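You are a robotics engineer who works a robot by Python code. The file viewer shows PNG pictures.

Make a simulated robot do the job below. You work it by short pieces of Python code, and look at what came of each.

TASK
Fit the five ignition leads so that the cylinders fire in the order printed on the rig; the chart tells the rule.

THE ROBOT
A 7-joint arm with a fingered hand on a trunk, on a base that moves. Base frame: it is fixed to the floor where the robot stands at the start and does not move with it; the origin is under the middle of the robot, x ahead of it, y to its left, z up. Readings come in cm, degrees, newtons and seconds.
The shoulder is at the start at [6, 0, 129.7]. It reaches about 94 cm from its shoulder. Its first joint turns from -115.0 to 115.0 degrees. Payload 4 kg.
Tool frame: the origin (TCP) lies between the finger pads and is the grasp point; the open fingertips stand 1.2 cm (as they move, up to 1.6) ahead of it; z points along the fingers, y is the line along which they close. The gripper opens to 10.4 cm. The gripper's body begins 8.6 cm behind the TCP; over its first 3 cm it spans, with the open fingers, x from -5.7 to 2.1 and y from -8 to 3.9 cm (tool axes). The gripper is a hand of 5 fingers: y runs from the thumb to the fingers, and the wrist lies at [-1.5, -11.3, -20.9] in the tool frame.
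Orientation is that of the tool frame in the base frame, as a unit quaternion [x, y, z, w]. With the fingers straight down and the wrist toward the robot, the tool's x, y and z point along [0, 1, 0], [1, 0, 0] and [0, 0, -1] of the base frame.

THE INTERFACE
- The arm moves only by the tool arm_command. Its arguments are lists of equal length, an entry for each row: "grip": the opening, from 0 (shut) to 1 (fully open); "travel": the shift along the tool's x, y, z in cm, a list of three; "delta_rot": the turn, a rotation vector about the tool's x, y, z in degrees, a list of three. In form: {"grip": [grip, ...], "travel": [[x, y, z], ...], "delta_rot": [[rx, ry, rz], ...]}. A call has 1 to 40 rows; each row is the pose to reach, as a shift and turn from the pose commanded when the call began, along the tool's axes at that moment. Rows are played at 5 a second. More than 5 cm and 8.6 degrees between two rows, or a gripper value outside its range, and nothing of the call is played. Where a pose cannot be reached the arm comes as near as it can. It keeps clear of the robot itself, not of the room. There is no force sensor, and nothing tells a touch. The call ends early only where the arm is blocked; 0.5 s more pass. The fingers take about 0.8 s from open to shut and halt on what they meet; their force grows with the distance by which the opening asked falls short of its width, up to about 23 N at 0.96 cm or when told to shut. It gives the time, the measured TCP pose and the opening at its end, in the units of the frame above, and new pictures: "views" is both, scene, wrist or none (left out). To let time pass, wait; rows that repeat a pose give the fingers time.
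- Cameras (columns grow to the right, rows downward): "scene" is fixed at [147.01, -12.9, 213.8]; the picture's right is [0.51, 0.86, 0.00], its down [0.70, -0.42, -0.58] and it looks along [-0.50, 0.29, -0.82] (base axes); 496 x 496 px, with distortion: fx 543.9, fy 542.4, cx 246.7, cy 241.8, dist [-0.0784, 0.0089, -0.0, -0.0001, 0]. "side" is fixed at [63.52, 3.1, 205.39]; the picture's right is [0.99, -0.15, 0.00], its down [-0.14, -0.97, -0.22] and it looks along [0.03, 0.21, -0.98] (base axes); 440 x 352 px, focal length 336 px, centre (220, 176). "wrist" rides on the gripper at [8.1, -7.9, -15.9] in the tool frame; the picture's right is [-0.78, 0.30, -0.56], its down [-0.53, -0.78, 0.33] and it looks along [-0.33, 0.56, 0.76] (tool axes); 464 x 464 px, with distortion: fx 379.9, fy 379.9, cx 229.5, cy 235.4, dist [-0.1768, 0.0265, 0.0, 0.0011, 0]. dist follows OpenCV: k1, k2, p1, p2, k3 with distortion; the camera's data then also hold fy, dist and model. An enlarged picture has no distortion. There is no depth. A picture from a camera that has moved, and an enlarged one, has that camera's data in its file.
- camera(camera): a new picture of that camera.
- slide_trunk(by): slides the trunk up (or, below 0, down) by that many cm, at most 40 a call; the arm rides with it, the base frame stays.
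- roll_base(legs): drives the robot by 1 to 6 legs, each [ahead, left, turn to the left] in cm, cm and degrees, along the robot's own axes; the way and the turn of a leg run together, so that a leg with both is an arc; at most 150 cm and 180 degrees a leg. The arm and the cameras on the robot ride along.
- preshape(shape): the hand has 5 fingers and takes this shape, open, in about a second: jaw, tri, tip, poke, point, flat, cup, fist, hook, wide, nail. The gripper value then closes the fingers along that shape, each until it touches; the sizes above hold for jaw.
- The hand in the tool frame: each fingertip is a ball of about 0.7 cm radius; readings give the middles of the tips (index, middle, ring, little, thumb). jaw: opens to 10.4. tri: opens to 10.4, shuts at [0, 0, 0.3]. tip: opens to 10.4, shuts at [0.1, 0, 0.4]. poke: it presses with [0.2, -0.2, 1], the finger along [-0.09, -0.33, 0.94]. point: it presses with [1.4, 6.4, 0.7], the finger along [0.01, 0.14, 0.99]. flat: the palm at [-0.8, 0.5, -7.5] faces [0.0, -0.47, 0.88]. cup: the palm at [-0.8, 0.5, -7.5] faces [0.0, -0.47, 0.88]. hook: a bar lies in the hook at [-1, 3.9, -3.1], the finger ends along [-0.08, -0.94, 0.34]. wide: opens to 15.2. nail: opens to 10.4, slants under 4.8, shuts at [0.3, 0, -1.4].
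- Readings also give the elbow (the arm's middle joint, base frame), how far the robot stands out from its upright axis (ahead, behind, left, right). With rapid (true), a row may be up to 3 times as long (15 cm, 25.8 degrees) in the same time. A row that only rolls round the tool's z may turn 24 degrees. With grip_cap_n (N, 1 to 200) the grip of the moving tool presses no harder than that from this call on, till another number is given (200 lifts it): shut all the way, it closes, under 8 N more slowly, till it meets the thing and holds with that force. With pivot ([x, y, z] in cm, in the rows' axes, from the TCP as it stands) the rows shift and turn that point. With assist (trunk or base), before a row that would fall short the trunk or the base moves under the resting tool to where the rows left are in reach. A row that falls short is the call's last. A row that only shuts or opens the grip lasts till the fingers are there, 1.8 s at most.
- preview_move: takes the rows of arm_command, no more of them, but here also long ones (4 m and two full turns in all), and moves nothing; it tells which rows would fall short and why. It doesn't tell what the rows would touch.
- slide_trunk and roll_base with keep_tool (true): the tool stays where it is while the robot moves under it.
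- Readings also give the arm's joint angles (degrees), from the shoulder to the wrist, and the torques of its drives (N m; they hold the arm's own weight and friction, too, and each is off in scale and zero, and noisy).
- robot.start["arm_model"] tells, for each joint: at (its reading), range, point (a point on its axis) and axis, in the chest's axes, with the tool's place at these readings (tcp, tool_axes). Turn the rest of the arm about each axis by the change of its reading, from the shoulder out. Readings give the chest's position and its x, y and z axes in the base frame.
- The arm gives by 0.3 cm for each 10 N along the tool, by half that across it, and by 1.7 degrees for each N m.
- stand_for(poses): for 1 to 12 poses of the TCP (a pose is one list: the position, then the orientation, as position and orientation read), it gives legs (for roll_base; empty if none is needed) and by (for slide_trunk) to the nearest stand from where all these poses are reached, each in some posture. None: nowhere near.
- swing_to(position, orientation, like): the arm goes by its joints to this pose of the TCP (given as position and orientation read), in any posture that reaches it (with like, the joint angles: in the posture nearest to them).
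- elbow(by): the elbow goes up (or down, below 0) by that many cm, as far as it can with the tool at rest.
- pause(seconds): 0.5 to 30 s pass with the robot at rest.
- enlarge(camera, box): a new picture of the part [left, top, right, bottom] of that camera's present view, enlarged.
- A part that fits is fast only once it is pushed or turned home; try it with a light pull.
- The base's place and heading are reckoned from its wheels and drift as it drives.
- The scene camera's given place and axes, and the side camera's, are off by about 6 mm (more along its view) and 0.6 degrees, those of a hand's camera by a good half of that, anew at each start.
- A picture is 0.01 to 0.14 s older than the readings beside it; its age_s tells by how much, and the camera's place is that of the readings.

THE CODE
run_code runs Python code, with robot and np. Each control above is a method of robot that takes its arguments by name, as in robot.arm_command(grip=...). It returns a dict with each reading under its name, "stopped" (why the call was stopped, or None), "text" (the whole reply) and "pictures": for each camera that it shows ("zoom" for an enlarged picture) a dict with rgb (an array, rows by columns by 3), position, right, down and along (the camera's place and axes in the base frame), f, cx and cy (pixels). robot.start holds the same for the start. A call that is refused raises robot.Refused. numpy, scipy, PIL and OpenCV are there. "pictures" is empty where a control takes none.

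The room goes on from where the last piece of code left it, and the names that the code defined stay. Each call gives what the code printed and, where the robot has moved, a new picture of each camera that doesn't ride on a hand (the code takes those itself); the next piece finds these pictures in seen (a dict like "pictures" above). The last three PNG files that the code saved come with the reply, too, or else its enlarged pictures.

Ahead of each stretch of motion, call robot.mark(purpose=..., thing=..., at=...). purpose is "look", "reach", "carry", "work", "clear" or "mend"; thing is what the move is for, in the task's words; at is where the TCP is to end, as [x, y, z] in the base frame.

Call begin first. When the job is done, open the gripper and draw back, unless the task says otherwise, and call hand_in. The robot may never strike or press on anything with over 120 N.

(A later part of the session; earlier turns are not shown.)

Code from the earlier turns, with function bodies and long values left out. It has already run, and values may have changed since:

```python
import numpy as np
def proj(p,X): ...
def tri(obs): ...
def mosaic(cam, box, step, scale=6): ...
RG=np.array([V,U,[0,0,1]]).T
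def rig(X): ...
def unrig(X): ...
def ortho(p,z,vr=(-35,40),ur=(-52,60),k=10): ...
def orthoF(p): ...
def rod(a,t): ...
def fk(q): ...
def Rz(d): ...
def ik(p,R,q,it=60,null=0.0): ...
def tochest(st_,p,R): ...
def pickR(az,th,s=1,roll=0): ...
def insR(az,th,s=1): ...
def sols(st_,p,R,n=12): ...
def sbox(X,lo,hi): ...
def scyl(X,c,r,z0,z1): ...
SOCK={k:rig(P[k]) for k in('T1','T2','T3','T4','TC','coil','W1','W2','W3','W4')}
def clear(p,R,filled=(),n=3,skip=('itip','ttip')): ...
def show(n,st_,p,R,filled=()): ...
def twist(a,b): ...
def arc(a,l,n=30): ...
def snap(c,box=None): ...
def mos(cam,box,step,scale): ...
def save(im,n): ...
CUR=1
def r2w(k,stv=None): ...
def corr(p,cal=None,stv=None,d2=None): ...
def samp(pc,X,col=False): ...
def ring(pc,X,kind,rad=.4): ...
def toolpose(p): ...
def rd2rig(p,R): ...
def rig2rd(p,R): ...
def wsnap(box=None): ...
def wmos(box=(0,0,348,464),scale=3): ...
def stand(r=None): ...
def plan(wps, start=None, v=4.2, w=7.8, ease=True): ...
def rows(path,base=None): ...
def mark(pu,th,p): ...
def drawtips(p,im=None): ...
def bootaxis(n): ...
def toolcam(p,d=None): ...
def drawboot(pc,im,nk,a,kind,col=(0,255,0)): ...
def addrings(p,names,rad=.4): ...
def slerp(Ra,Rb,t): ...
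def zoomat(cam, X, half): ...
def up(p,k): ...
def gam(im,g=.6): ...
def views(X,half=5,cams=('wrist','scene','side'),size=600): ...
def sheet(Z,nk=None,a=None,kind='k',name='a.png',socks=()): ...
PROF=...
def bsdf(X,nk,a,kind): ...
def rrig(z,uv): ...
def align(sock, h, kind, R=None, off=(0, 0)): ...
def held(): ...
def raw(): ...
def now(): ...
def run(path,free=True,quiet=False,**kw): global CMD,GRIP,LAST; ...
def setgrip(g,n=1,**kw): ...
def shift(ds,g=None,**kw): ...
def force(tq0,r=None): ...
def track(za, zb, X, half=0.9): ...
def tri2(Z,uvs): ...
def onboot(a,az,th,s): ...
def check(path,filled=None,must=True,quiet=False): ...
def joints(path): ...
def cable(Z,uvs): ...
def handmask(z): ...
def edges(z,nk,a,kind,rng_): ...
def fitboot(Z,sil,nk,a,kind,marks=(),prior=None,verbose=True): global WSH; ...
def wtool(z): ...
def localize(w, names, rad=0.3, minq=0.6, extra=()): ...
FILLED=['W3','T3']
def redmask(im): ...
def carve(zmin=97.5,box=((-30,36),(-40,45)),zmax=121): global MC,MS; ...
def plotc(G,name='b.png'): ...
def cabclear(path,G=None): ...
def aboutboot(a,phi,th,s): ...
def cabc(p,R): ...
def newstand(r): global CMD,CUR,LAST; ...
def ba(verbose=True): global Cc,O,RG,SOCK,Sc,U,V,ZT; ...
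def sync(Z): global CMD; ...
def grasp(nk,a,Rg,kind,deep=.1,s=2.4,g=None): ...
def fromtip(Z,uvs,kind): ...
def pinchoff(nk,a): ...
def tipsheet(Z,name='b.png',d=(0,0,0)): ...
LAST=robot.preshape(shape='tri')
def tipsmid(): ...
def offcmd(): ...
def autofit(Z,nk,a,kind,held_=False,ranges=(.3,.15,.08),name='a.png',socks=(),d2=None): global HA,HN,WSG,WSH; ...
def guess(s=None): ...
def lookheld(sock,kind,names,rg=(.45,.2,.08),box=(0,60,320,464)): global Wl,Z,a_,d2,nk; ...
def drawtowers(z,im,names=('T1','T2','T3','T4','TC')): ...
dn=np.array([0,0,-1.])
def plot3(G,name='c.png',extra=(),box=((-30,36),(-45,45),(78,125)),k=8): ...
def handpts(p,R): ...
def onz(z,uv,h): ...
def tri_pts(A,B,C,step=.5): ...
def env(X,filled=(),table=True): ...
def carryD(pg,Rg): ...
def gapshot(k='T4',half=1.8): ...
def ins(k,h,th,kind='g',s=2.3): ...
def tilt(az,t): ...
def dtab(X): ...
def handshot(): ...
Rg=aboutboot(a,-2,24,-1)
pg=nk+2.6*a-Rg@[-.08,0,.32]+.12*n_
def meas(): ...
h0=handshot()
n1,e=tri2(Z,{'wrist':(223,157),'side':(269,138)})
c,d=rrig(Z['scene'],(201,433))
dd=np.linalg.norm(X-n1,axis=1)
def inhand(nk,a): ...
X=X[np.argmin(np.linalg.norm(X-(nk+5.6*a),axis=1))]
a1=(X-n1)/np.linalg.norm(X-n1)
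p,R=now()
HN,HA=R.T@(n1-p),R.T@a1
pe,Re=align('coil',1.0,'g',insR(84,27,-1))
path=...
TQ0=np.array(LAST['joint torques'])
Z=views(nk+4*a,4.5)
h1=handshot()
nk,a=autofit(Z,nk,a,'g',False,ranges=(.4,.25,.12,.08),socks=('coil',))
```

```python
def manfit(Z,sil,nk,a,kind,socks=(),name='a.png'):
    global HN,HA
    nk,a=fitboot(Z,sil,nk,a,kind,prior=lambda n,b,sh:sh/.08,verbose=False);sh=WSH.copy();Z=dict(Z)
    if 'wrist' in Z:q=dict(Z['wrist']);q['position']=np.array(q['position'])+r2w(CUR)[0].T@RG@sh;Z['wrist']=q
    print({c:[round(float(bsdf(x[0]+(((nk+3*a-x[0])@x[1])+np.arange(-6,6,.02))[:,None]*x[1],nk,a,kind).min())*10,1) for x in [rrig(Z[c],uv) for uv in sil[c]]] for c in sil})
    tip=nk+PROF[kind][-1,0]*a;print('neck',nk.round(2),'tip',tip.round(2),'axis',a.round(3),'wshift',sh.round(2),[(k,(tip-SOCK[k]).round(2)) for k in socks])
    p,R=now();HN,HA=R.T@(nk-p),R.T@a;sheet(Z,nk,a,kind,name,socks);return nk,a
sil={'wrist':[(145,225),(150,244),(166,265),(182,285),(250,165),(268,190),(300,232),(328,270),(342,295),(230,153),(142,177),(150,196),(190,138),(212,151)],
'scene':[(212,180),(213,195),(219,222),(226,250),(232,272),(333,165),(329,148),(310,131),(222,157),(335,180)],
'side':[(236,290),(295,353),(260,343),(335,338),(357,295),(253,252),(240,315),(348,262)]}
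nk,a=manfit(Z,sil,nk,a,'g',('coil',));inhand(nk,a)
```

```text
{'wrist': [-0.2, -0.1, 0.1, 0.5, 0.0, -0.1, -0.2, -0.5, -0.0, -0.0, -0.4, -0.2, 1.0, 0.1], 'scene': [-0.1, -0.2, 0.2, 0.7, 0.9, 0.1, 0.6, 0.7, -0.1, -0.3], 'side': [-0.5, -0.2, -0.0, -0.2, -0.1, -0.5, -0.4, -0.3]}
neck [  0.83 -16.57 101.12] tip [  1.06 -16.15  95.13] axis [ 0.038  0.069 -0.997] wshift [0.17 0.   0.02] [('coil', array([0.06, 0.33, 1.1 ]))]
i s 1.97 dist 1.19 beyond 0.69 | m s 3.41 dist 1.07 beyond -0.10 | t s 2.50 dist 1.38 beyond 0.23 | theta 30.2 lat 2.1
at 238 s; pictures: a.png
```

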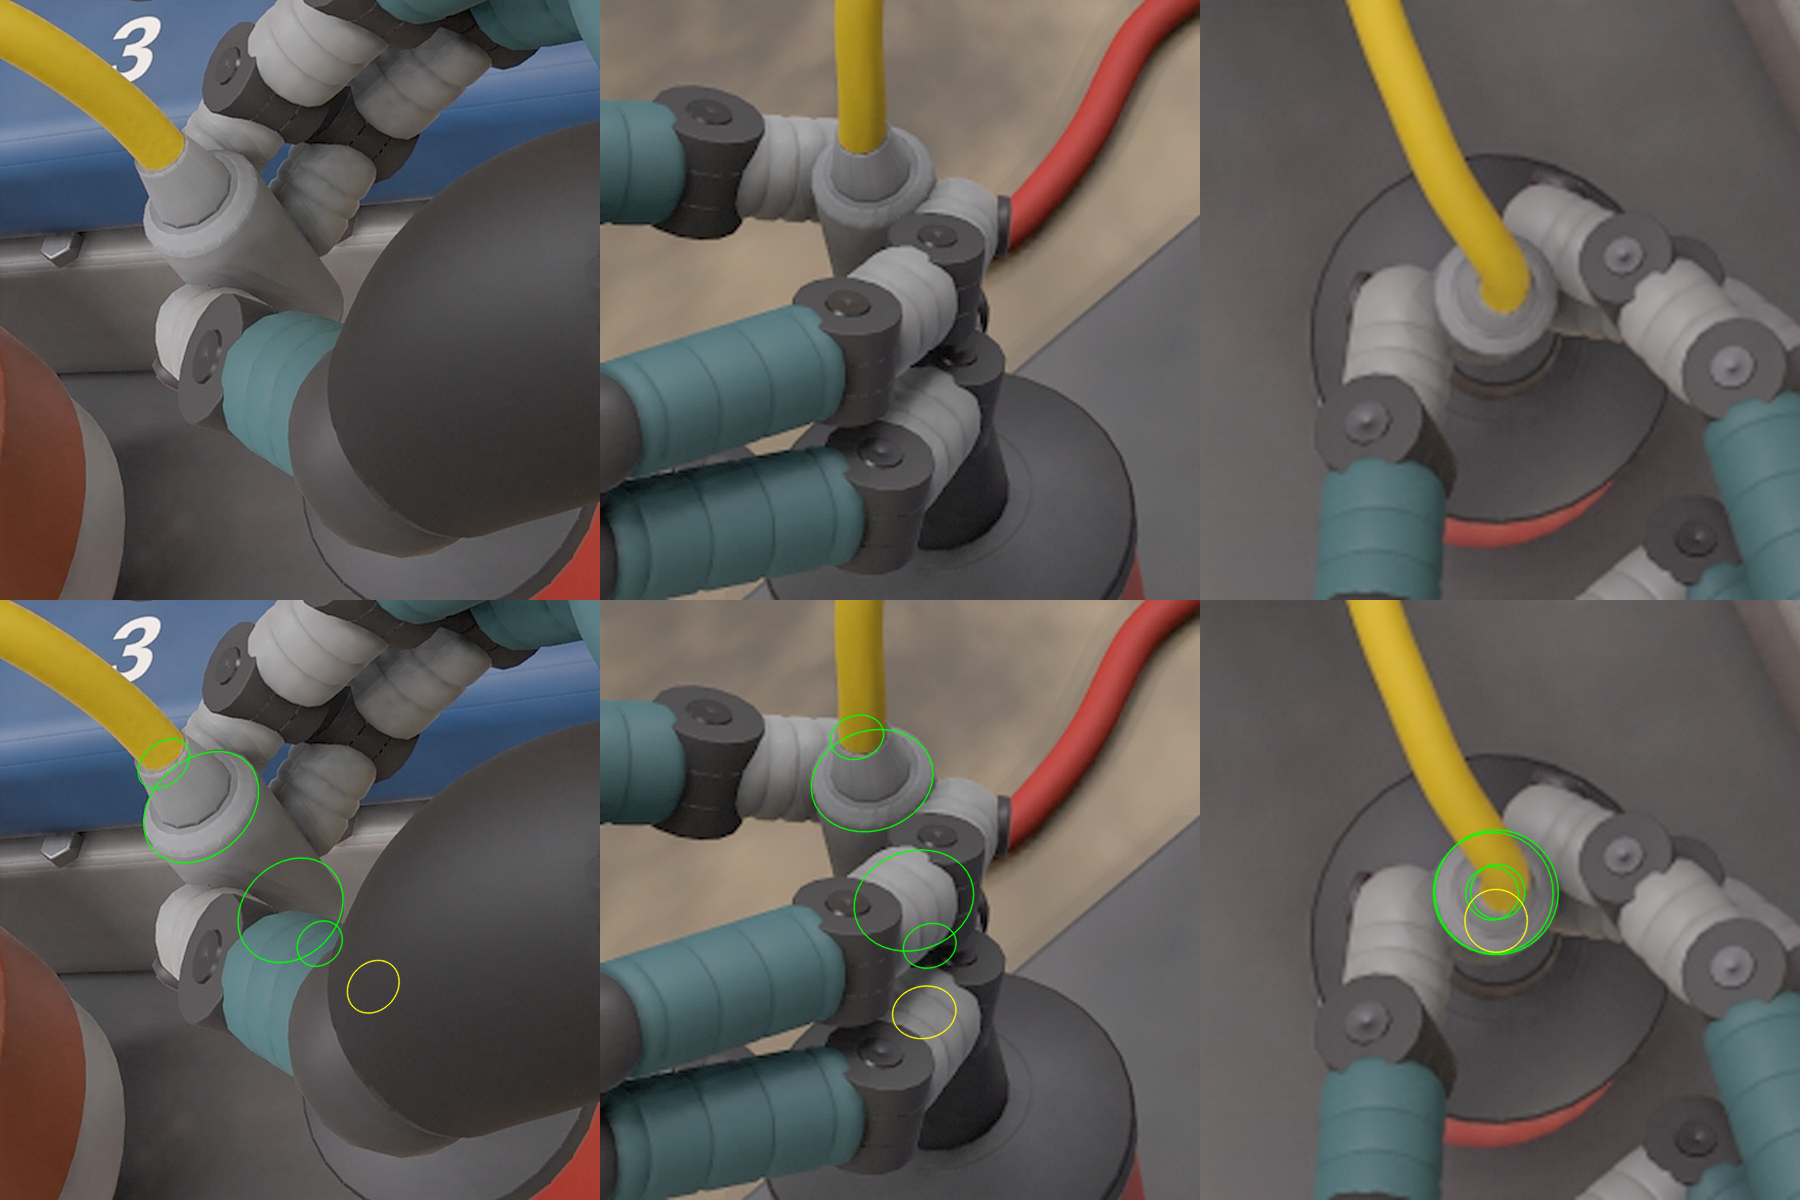

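```python
p,R=now();b=np.array([.028,.058,-1]);b/=np.linalg.norm(b);HN,HA=R.T@(nk+a-b-p),R.T@b
pe,Re=align('coil',.3,'g');print(pe-p)
mark('work','yellow lead into the coil',pe-[0,0,2])
run([(pe+[0,0,.35],slerp(R,Re,.8),0),(pe,Re,0),(pe-[0,0,.5],Re,0),(pe-[0,0,.95],Re,0)],free=False);print(force(TQ0),LAST['fingertips'])
nk,a=held();Z=views(nk+4*a,4.5);sheet(Z,nk,a,'g',socks=('coil',));save(np.hstack([h1,handshot()]),'b.png')
```

```text
[ 0.08629405 -0.07943165 -0.78735599]
t 239.0 at [  0.82 -16.54  97.14] err [ 0.03 -0.12  0.32] [ 0.17 -0.1  -0.08] w 1.2 tips [1.02, 1.1, 0.26] [0.24, -1.17, 0.23] q [11, 86, -33, 66, -61, -80, 116] tq [-1.17, -17.82, -3.34, -1.48, -0.24, 0.38, -0.13]
[0.3 0.2 7.1] [[1.02, 1.1, 0.26], [-0.76, 1.33, 0.29], [-2.52, -0.53, -6.55], [-3.72, -0.61, -7.17], [0.24, -1.17, 0.23]]
at 239 s; pictures: scene, side, a.png, b.png
```

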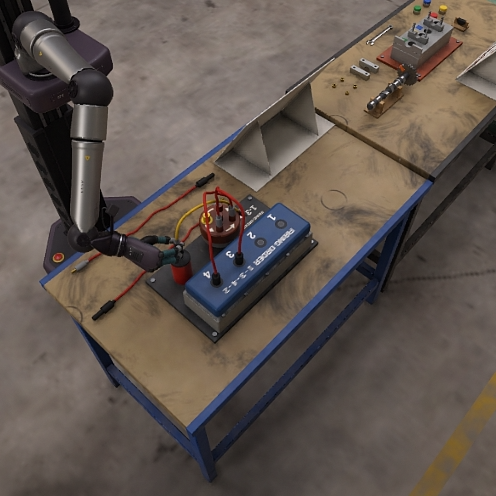

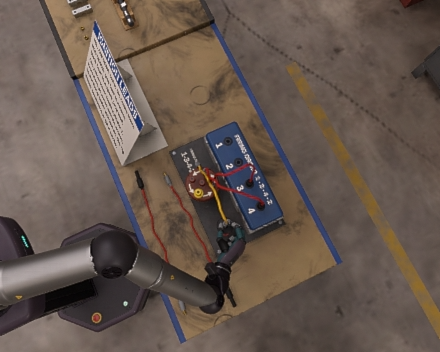

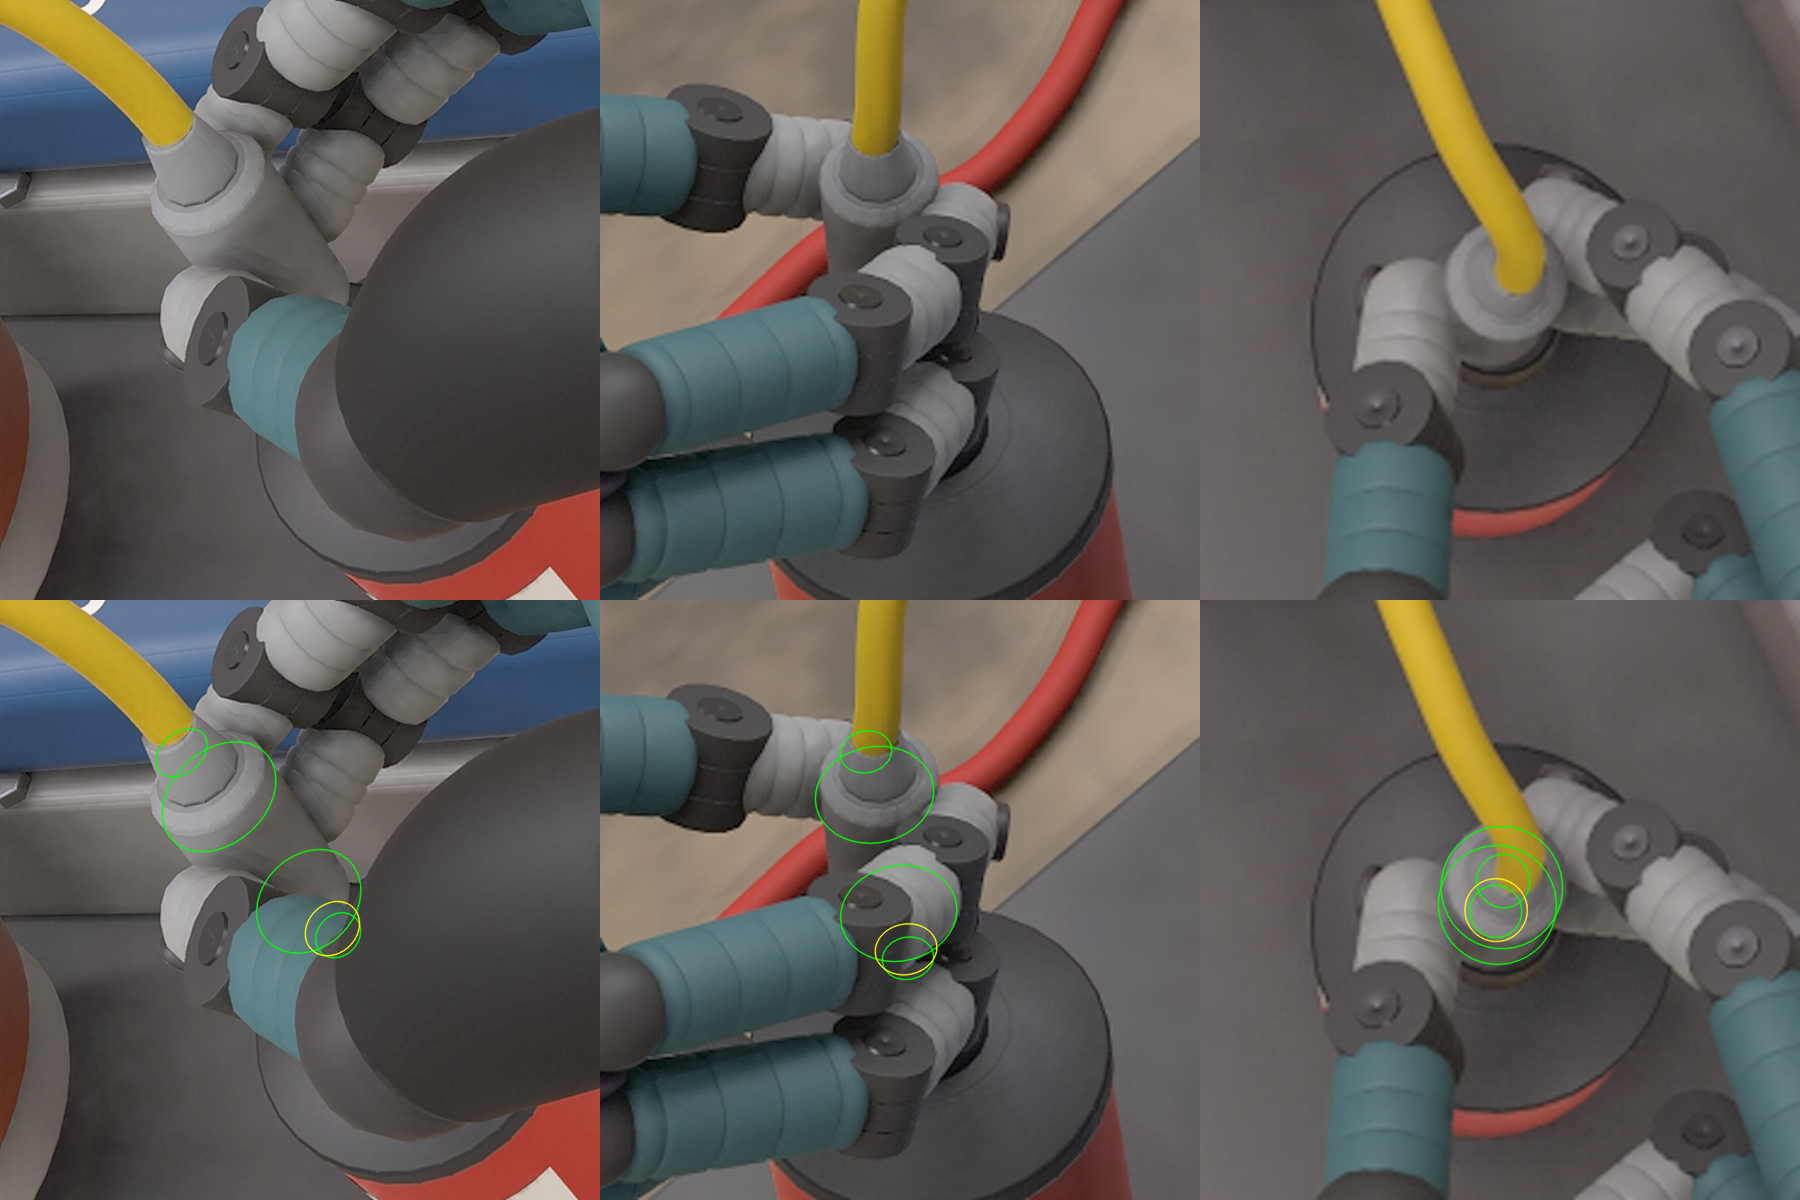

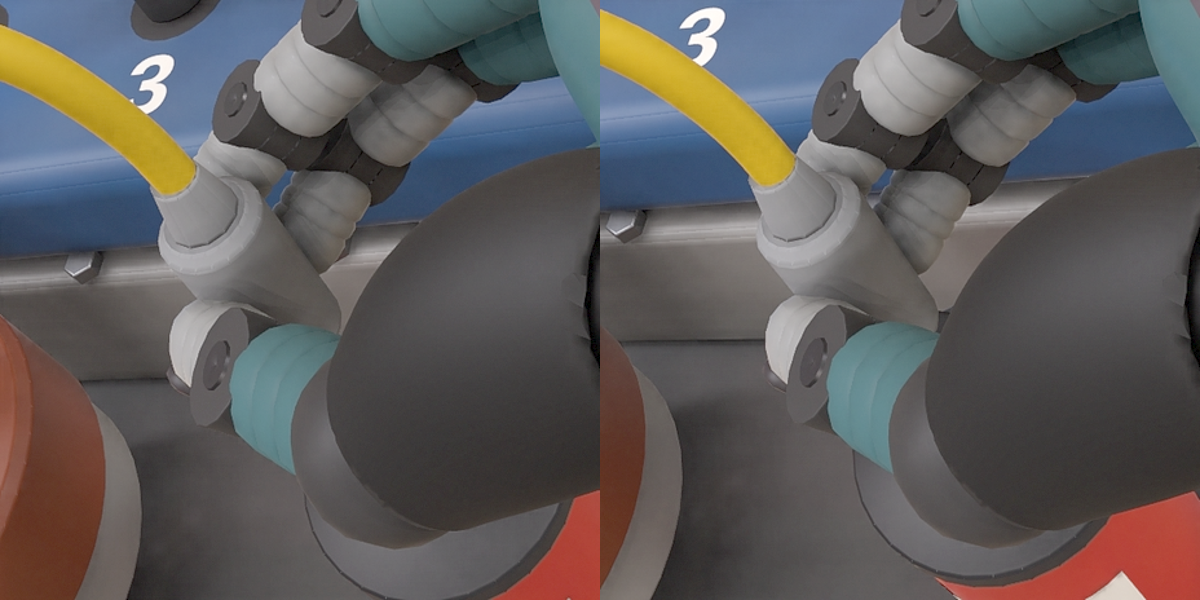

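```python
Z=views(SOCK['coil']+[0,0,3],2.6,size=620);sheet(Z,name='b.png')
Zs=views(SOCK['coil']+[0,0,0],3.2,cams=('side','scene'),size=900)
ims=[]
for c,z in Zs.items():
    g=z['rgb'].astype(float);g=(np.clip(g/140,0,1)**.7*255).astype(np.uint8);ims.append(g)
save(np.hstack(ims),'a.png')
```

```text
at 239 s; pictures: b.png, a.png
```

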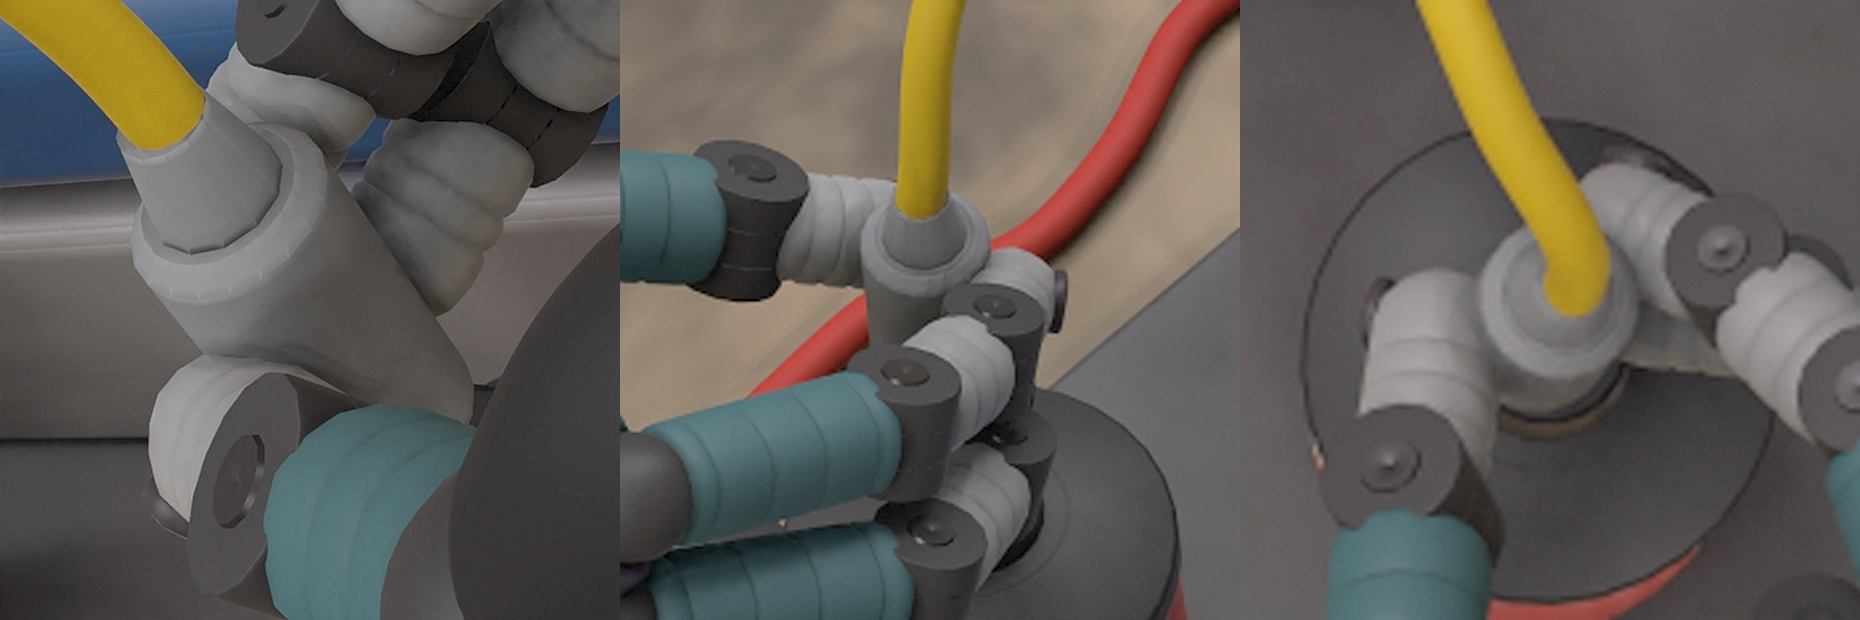

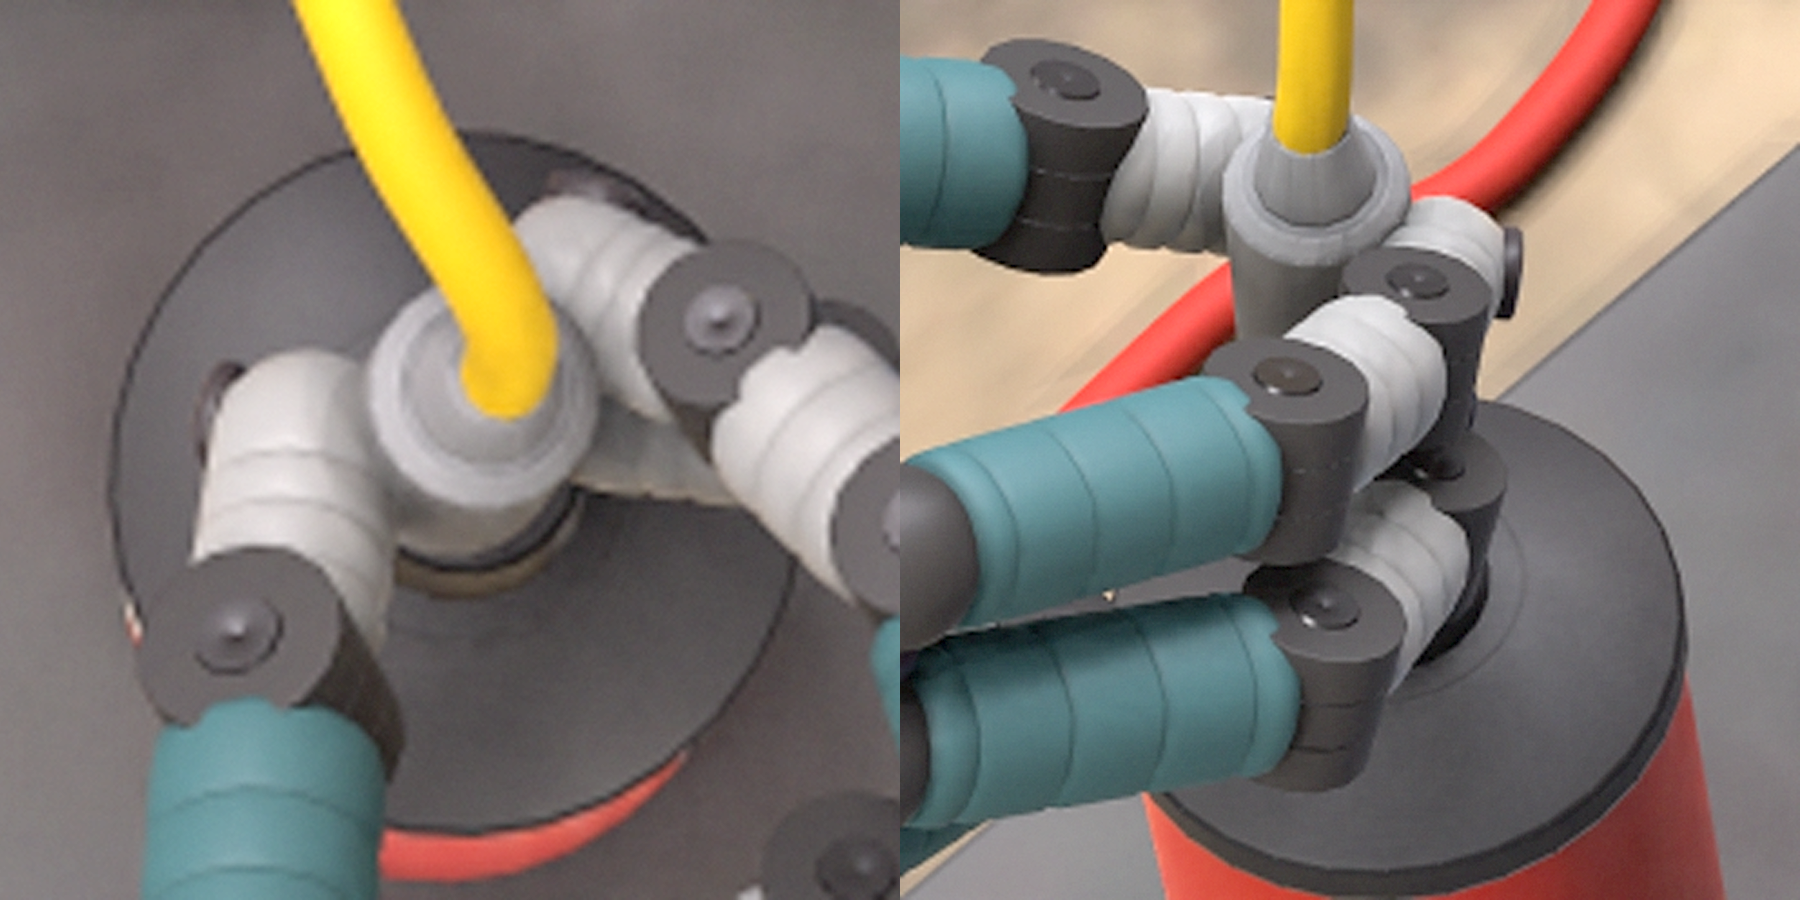

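```python
Zm={'wrist':Z['wrist'],'scene':Zs['scene'],'side':Zs['side']}
sil={'wrist':[(132,245),(141,285),(170,320),(195,345),(325,160),(355,200),(400,262),(440,318),(468,368),(473,400),(285,124),(310,140),(124,155),(138,197),(217,100),(245,120)],
'scene':[(323,205),(328,168),(330,270),(336,330),(511,195),(500,150),(470,122)],
'side':[(369,400),(385,337),(420,297),(598,400),(585,347),(590,445),(402,541),(450,556),(500,545),(540,511)]}
HN0,HA0=HN.copy(),HA.copy()
_sheet=sheet
def sheet(Z,nk=None,a=None,kind='k',name='a.png',socks=()):
    H=min(z['rgb'].shape[0] for z in Z.values());Z={c:(z if z['rgb'].shape[0]==H else up(z,H/z['rgb'].shape[0])) for c,z in Z.items()};_sheet(Z,nk,a,kind,name,socks)
nk,a=manfit(Zm,sil,nk+[0,0,.35],a,'g',('coil',));inhand(nk,a)
# where the tower's own top edge says its axis is
E=np.array([onz(Zs['side'],uv,SOCK['coil'][2]) for uv in [(400,560),(455,573),(520,555),(565,505)]]);print((E-SOCK['coil']).round(2),np.linalg.norm(E-SOCK['coil'],axis=1).round(2))
```

```text
{'wrist': [-0.4, 0.2, 0.3, -0.0, -0.1, 0.0, 0.1, 0.2, -0.2, -0.1, -0.2, -0.2, -0.2, 0.0, 0.4, -0.1], 'scene': [-0.1, 0.0, -0.1, -0.0, 0.0, 0.4, 0.6], 'side': [-1.7, -0.4, -0.4, -0.1, -0.4, 0.3, -0.1, 0.1, 0.1, -0.1]}
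neck [  1.18 -16.42  99.74] tip [  0.76 -16.51  93.76] axis [-0.071 -0.015 -0.997] wshift [ 0.04 -0.    0.02] [('coil', array([-0.25, -0.02, -0.27]))]
i s 2.12 dist 1.15 beyond 0.74 | m s 3.69 dist 1.18 beyond -0.08 | t s 2.89 dist 1.41 beyond 0.35 | theta 28.3 lat -2.4
[[-0.84 -0.59  0.  ]
 [-0.48 -0.88  0.  ]
 [ 0.05 -0.97  0.  ]
 [ 0.55 -0.76  0.  ]] [1.03 1.   0.97 0.94]
at 239 s; pictures: a.png
```

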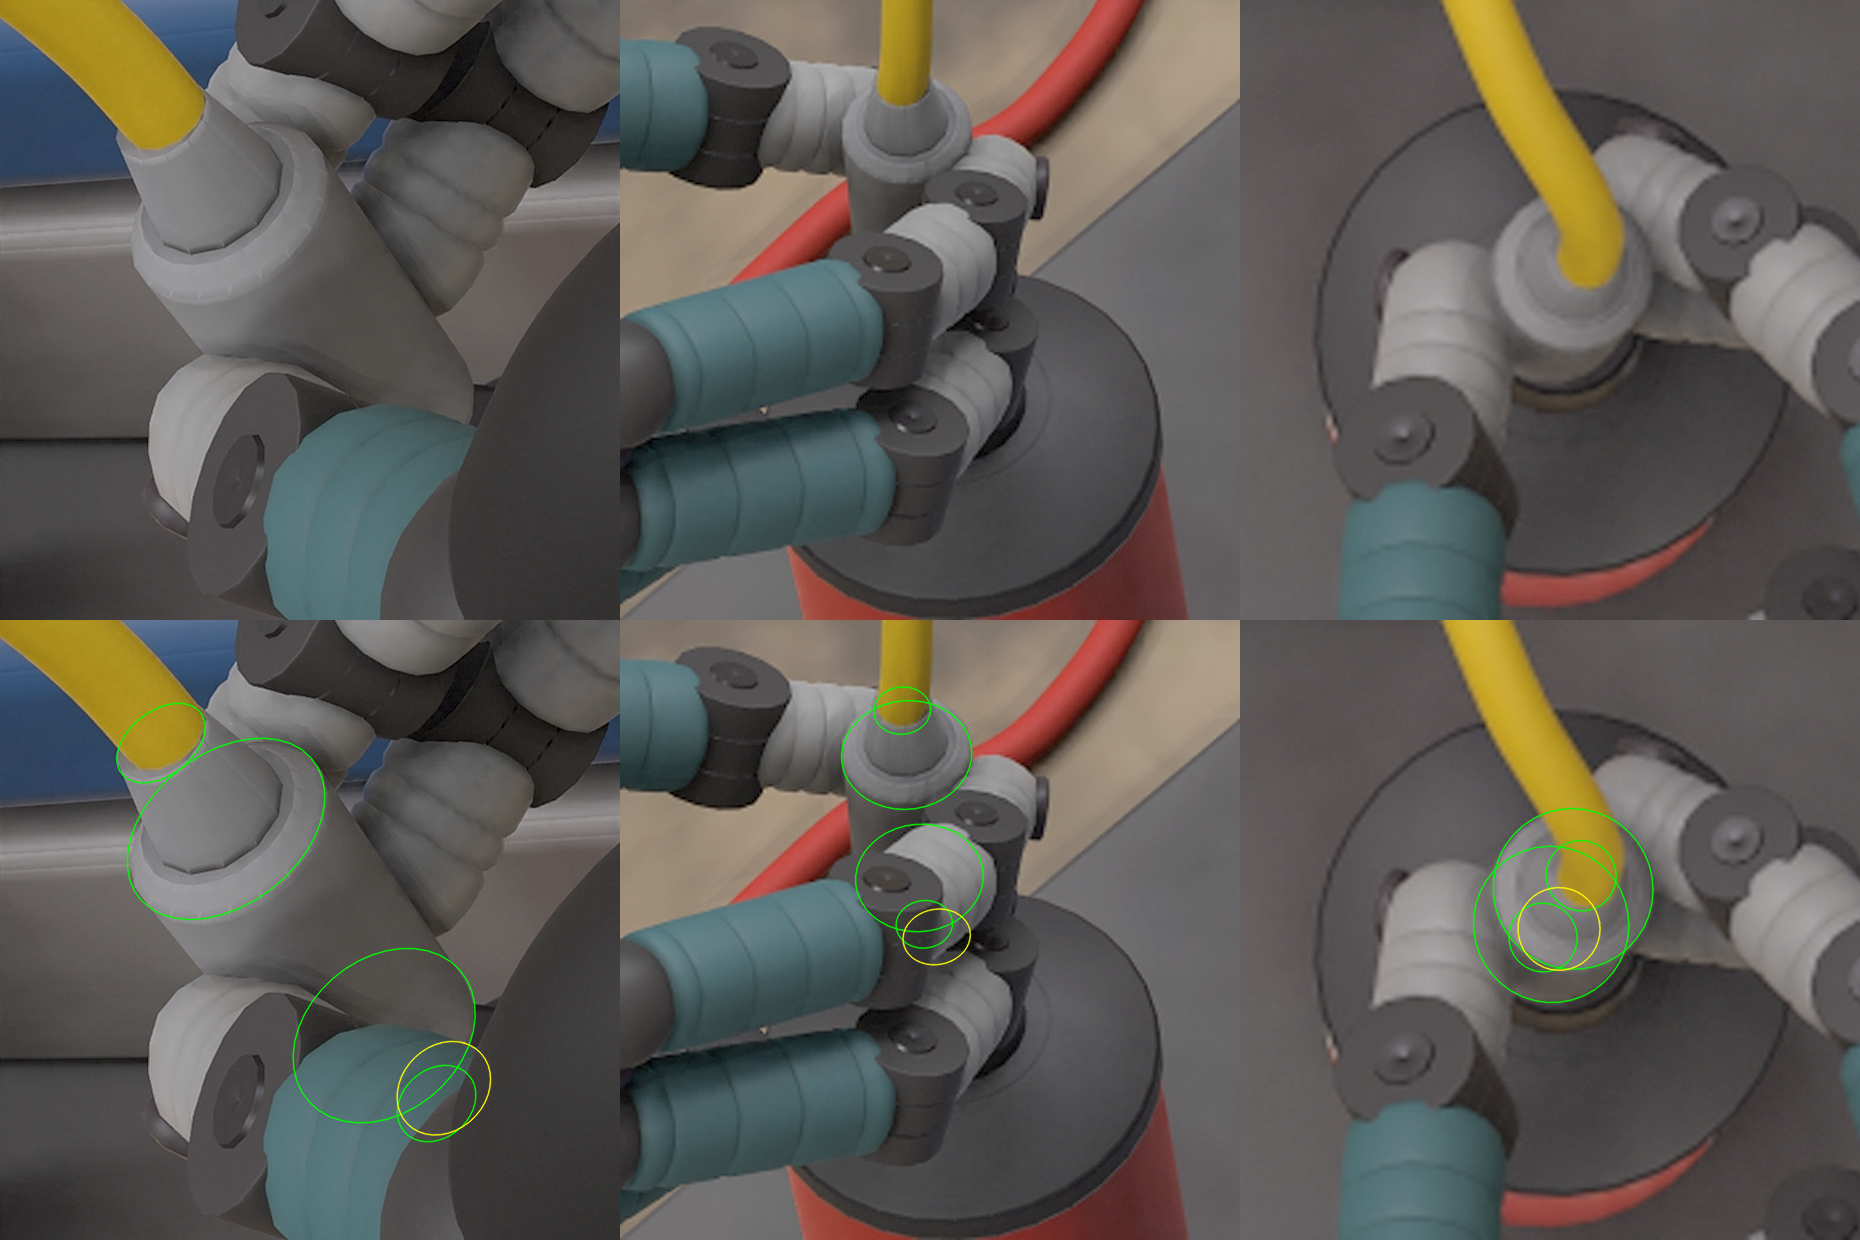

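```python
p,R=now();HN=R.T@(nk-[0,0,.38]-p)
b=np.array([-.06,-.012,-1]);b/=np.linalg.norm(b);HN=HN+R.T@(2.7*(a-b));HA=R.T@b
pe,Re=align('coil',0,'g',off=(-.02,0));print(pe-p)
run([(p+[0,0,.5],R,0),(pe+[0,0,-.1],Re,0),(pe-[0,0,.45],Re,0),(pe-[0,0,.8],Re,0)],free=False);print(force(TQ0),LAST['fingertips'])
nk,a=held();Z=views(SOCK['coil']+[0,0,2],3.2);sheet(Z,nk,a,'g',socks=('coil',))
```

```text
[-0.01653452 -0.02717355  0.65110811]
t 240.2 at [  0.89 -16.52  96.92] err [ 0.12 -0.08  0.25] [ 0.05 -0.3  -0.05] w 1.2 tips [1.02, 1.1, 0.26] [0.1, -1.26, 0.21] q [12, 87, -32, 65, -59, -81, 112] tq [-0.8, -19.96, -2.68, -1.97, 0.26, -0.41, -0.04]
[1.2 0.2 2.9] [[1.02, 1.1, 0.26], [-0.76, 1.33, 0.29], [-2.52, -0.53, -6.55], [-3.72, -0.61, -7.17], [0.1, -1.26, 0.21]]
at 240 s; pictures: scene, side, a.png
```

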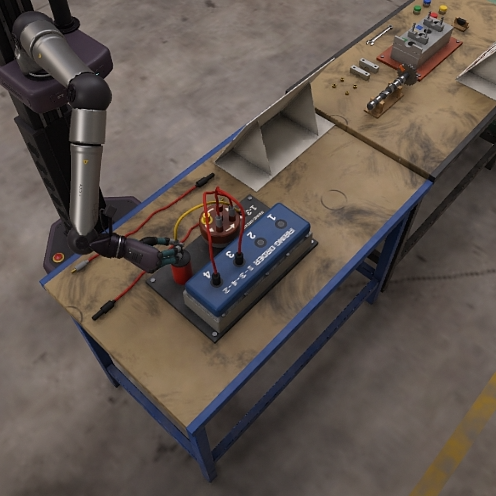

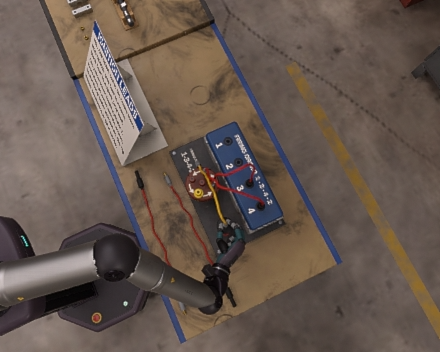

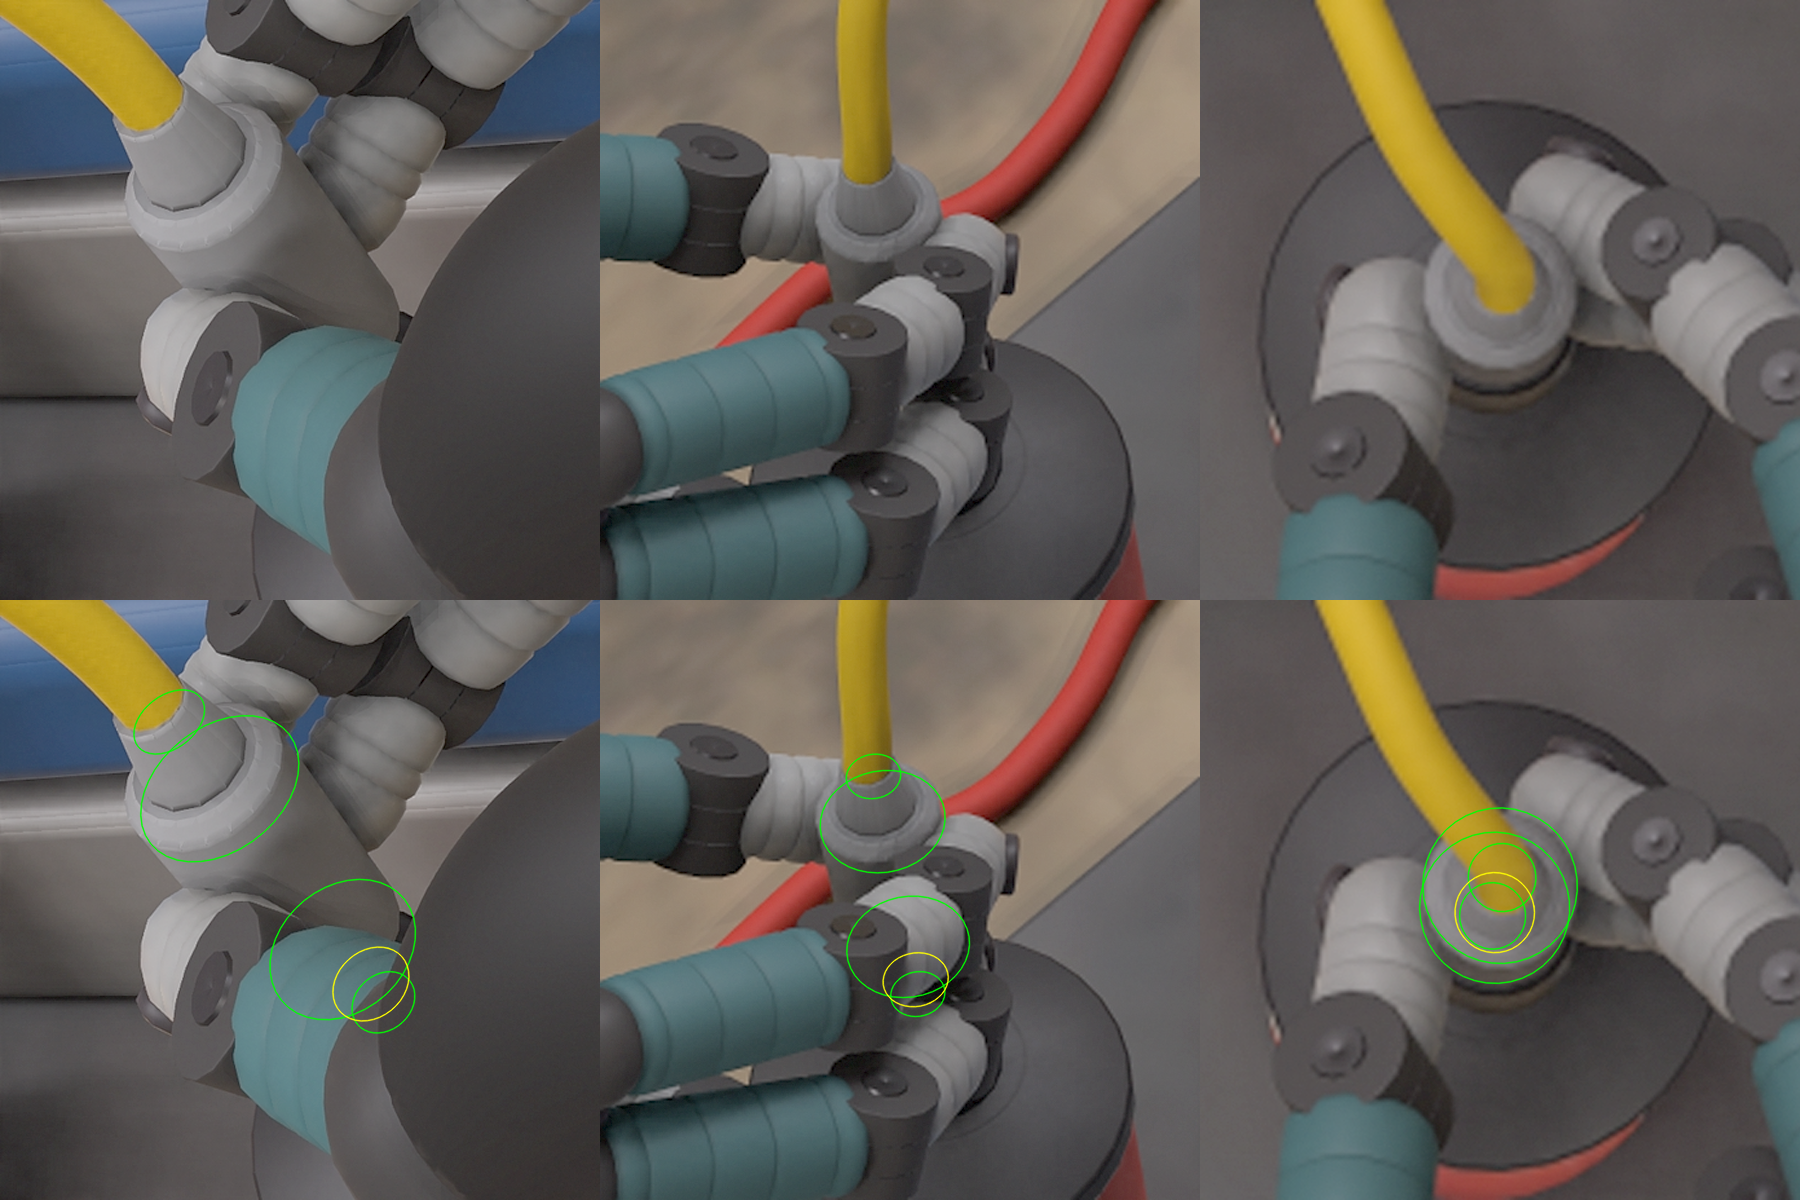

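```python
shift([[0,0,-.55],[0,0,-1.1],[0,0,-1.55],[0,0,-1.95]]);print(force(TQ0),LAST['fingertips'])
nk=SOCK['coil']+[0,0,4.35];Z=views(SOCK['coil']+[0,0,2],3.2);sheet(Z,nk,dn,'g',socks=('coil',),name='b.png')
autofit(Z,nk,dn,'g',ranges=(.25,.12,.08),socks=('coil',))
```

```text
t 241.3 at [  0.94 -16.5   95.53] err [ 0.17 -0.06  0.8 ] [ 0.48 -0.75  0.09] w 1.22 tips [1.02, 1.1, 0.26] [0.35, -1.28, 0.18] q [12, 90, -32, 62, -57, -81, 112] tq [-1.28, -12.4, -3.0, 0.29, -1.41, 2.21, -0.46]
[-1.2 -0.2 17. ] [[1.02, 1.1, 0.26], [-0.76, 1.33, 0.29], [-2.52, -0.53, -6.55], [-3.72, -0.61, -7.17], [0.35, -1.28, 0.18]]
{'wrist': (18, 0.07), 'scene': (5, 0.1), 'side': (12, 0.08)} neck [  1.22 -16.46  98.29] tip [  0.92 -16.55  92.3 ] axis [-0.05  -0.015 -0.999] wshift [ 0.03 -0.04  0.02]
tip - coil [-0.08 -0.06 -1.73]
at 241 s; pictures: scene, side, b.png, a.png
```

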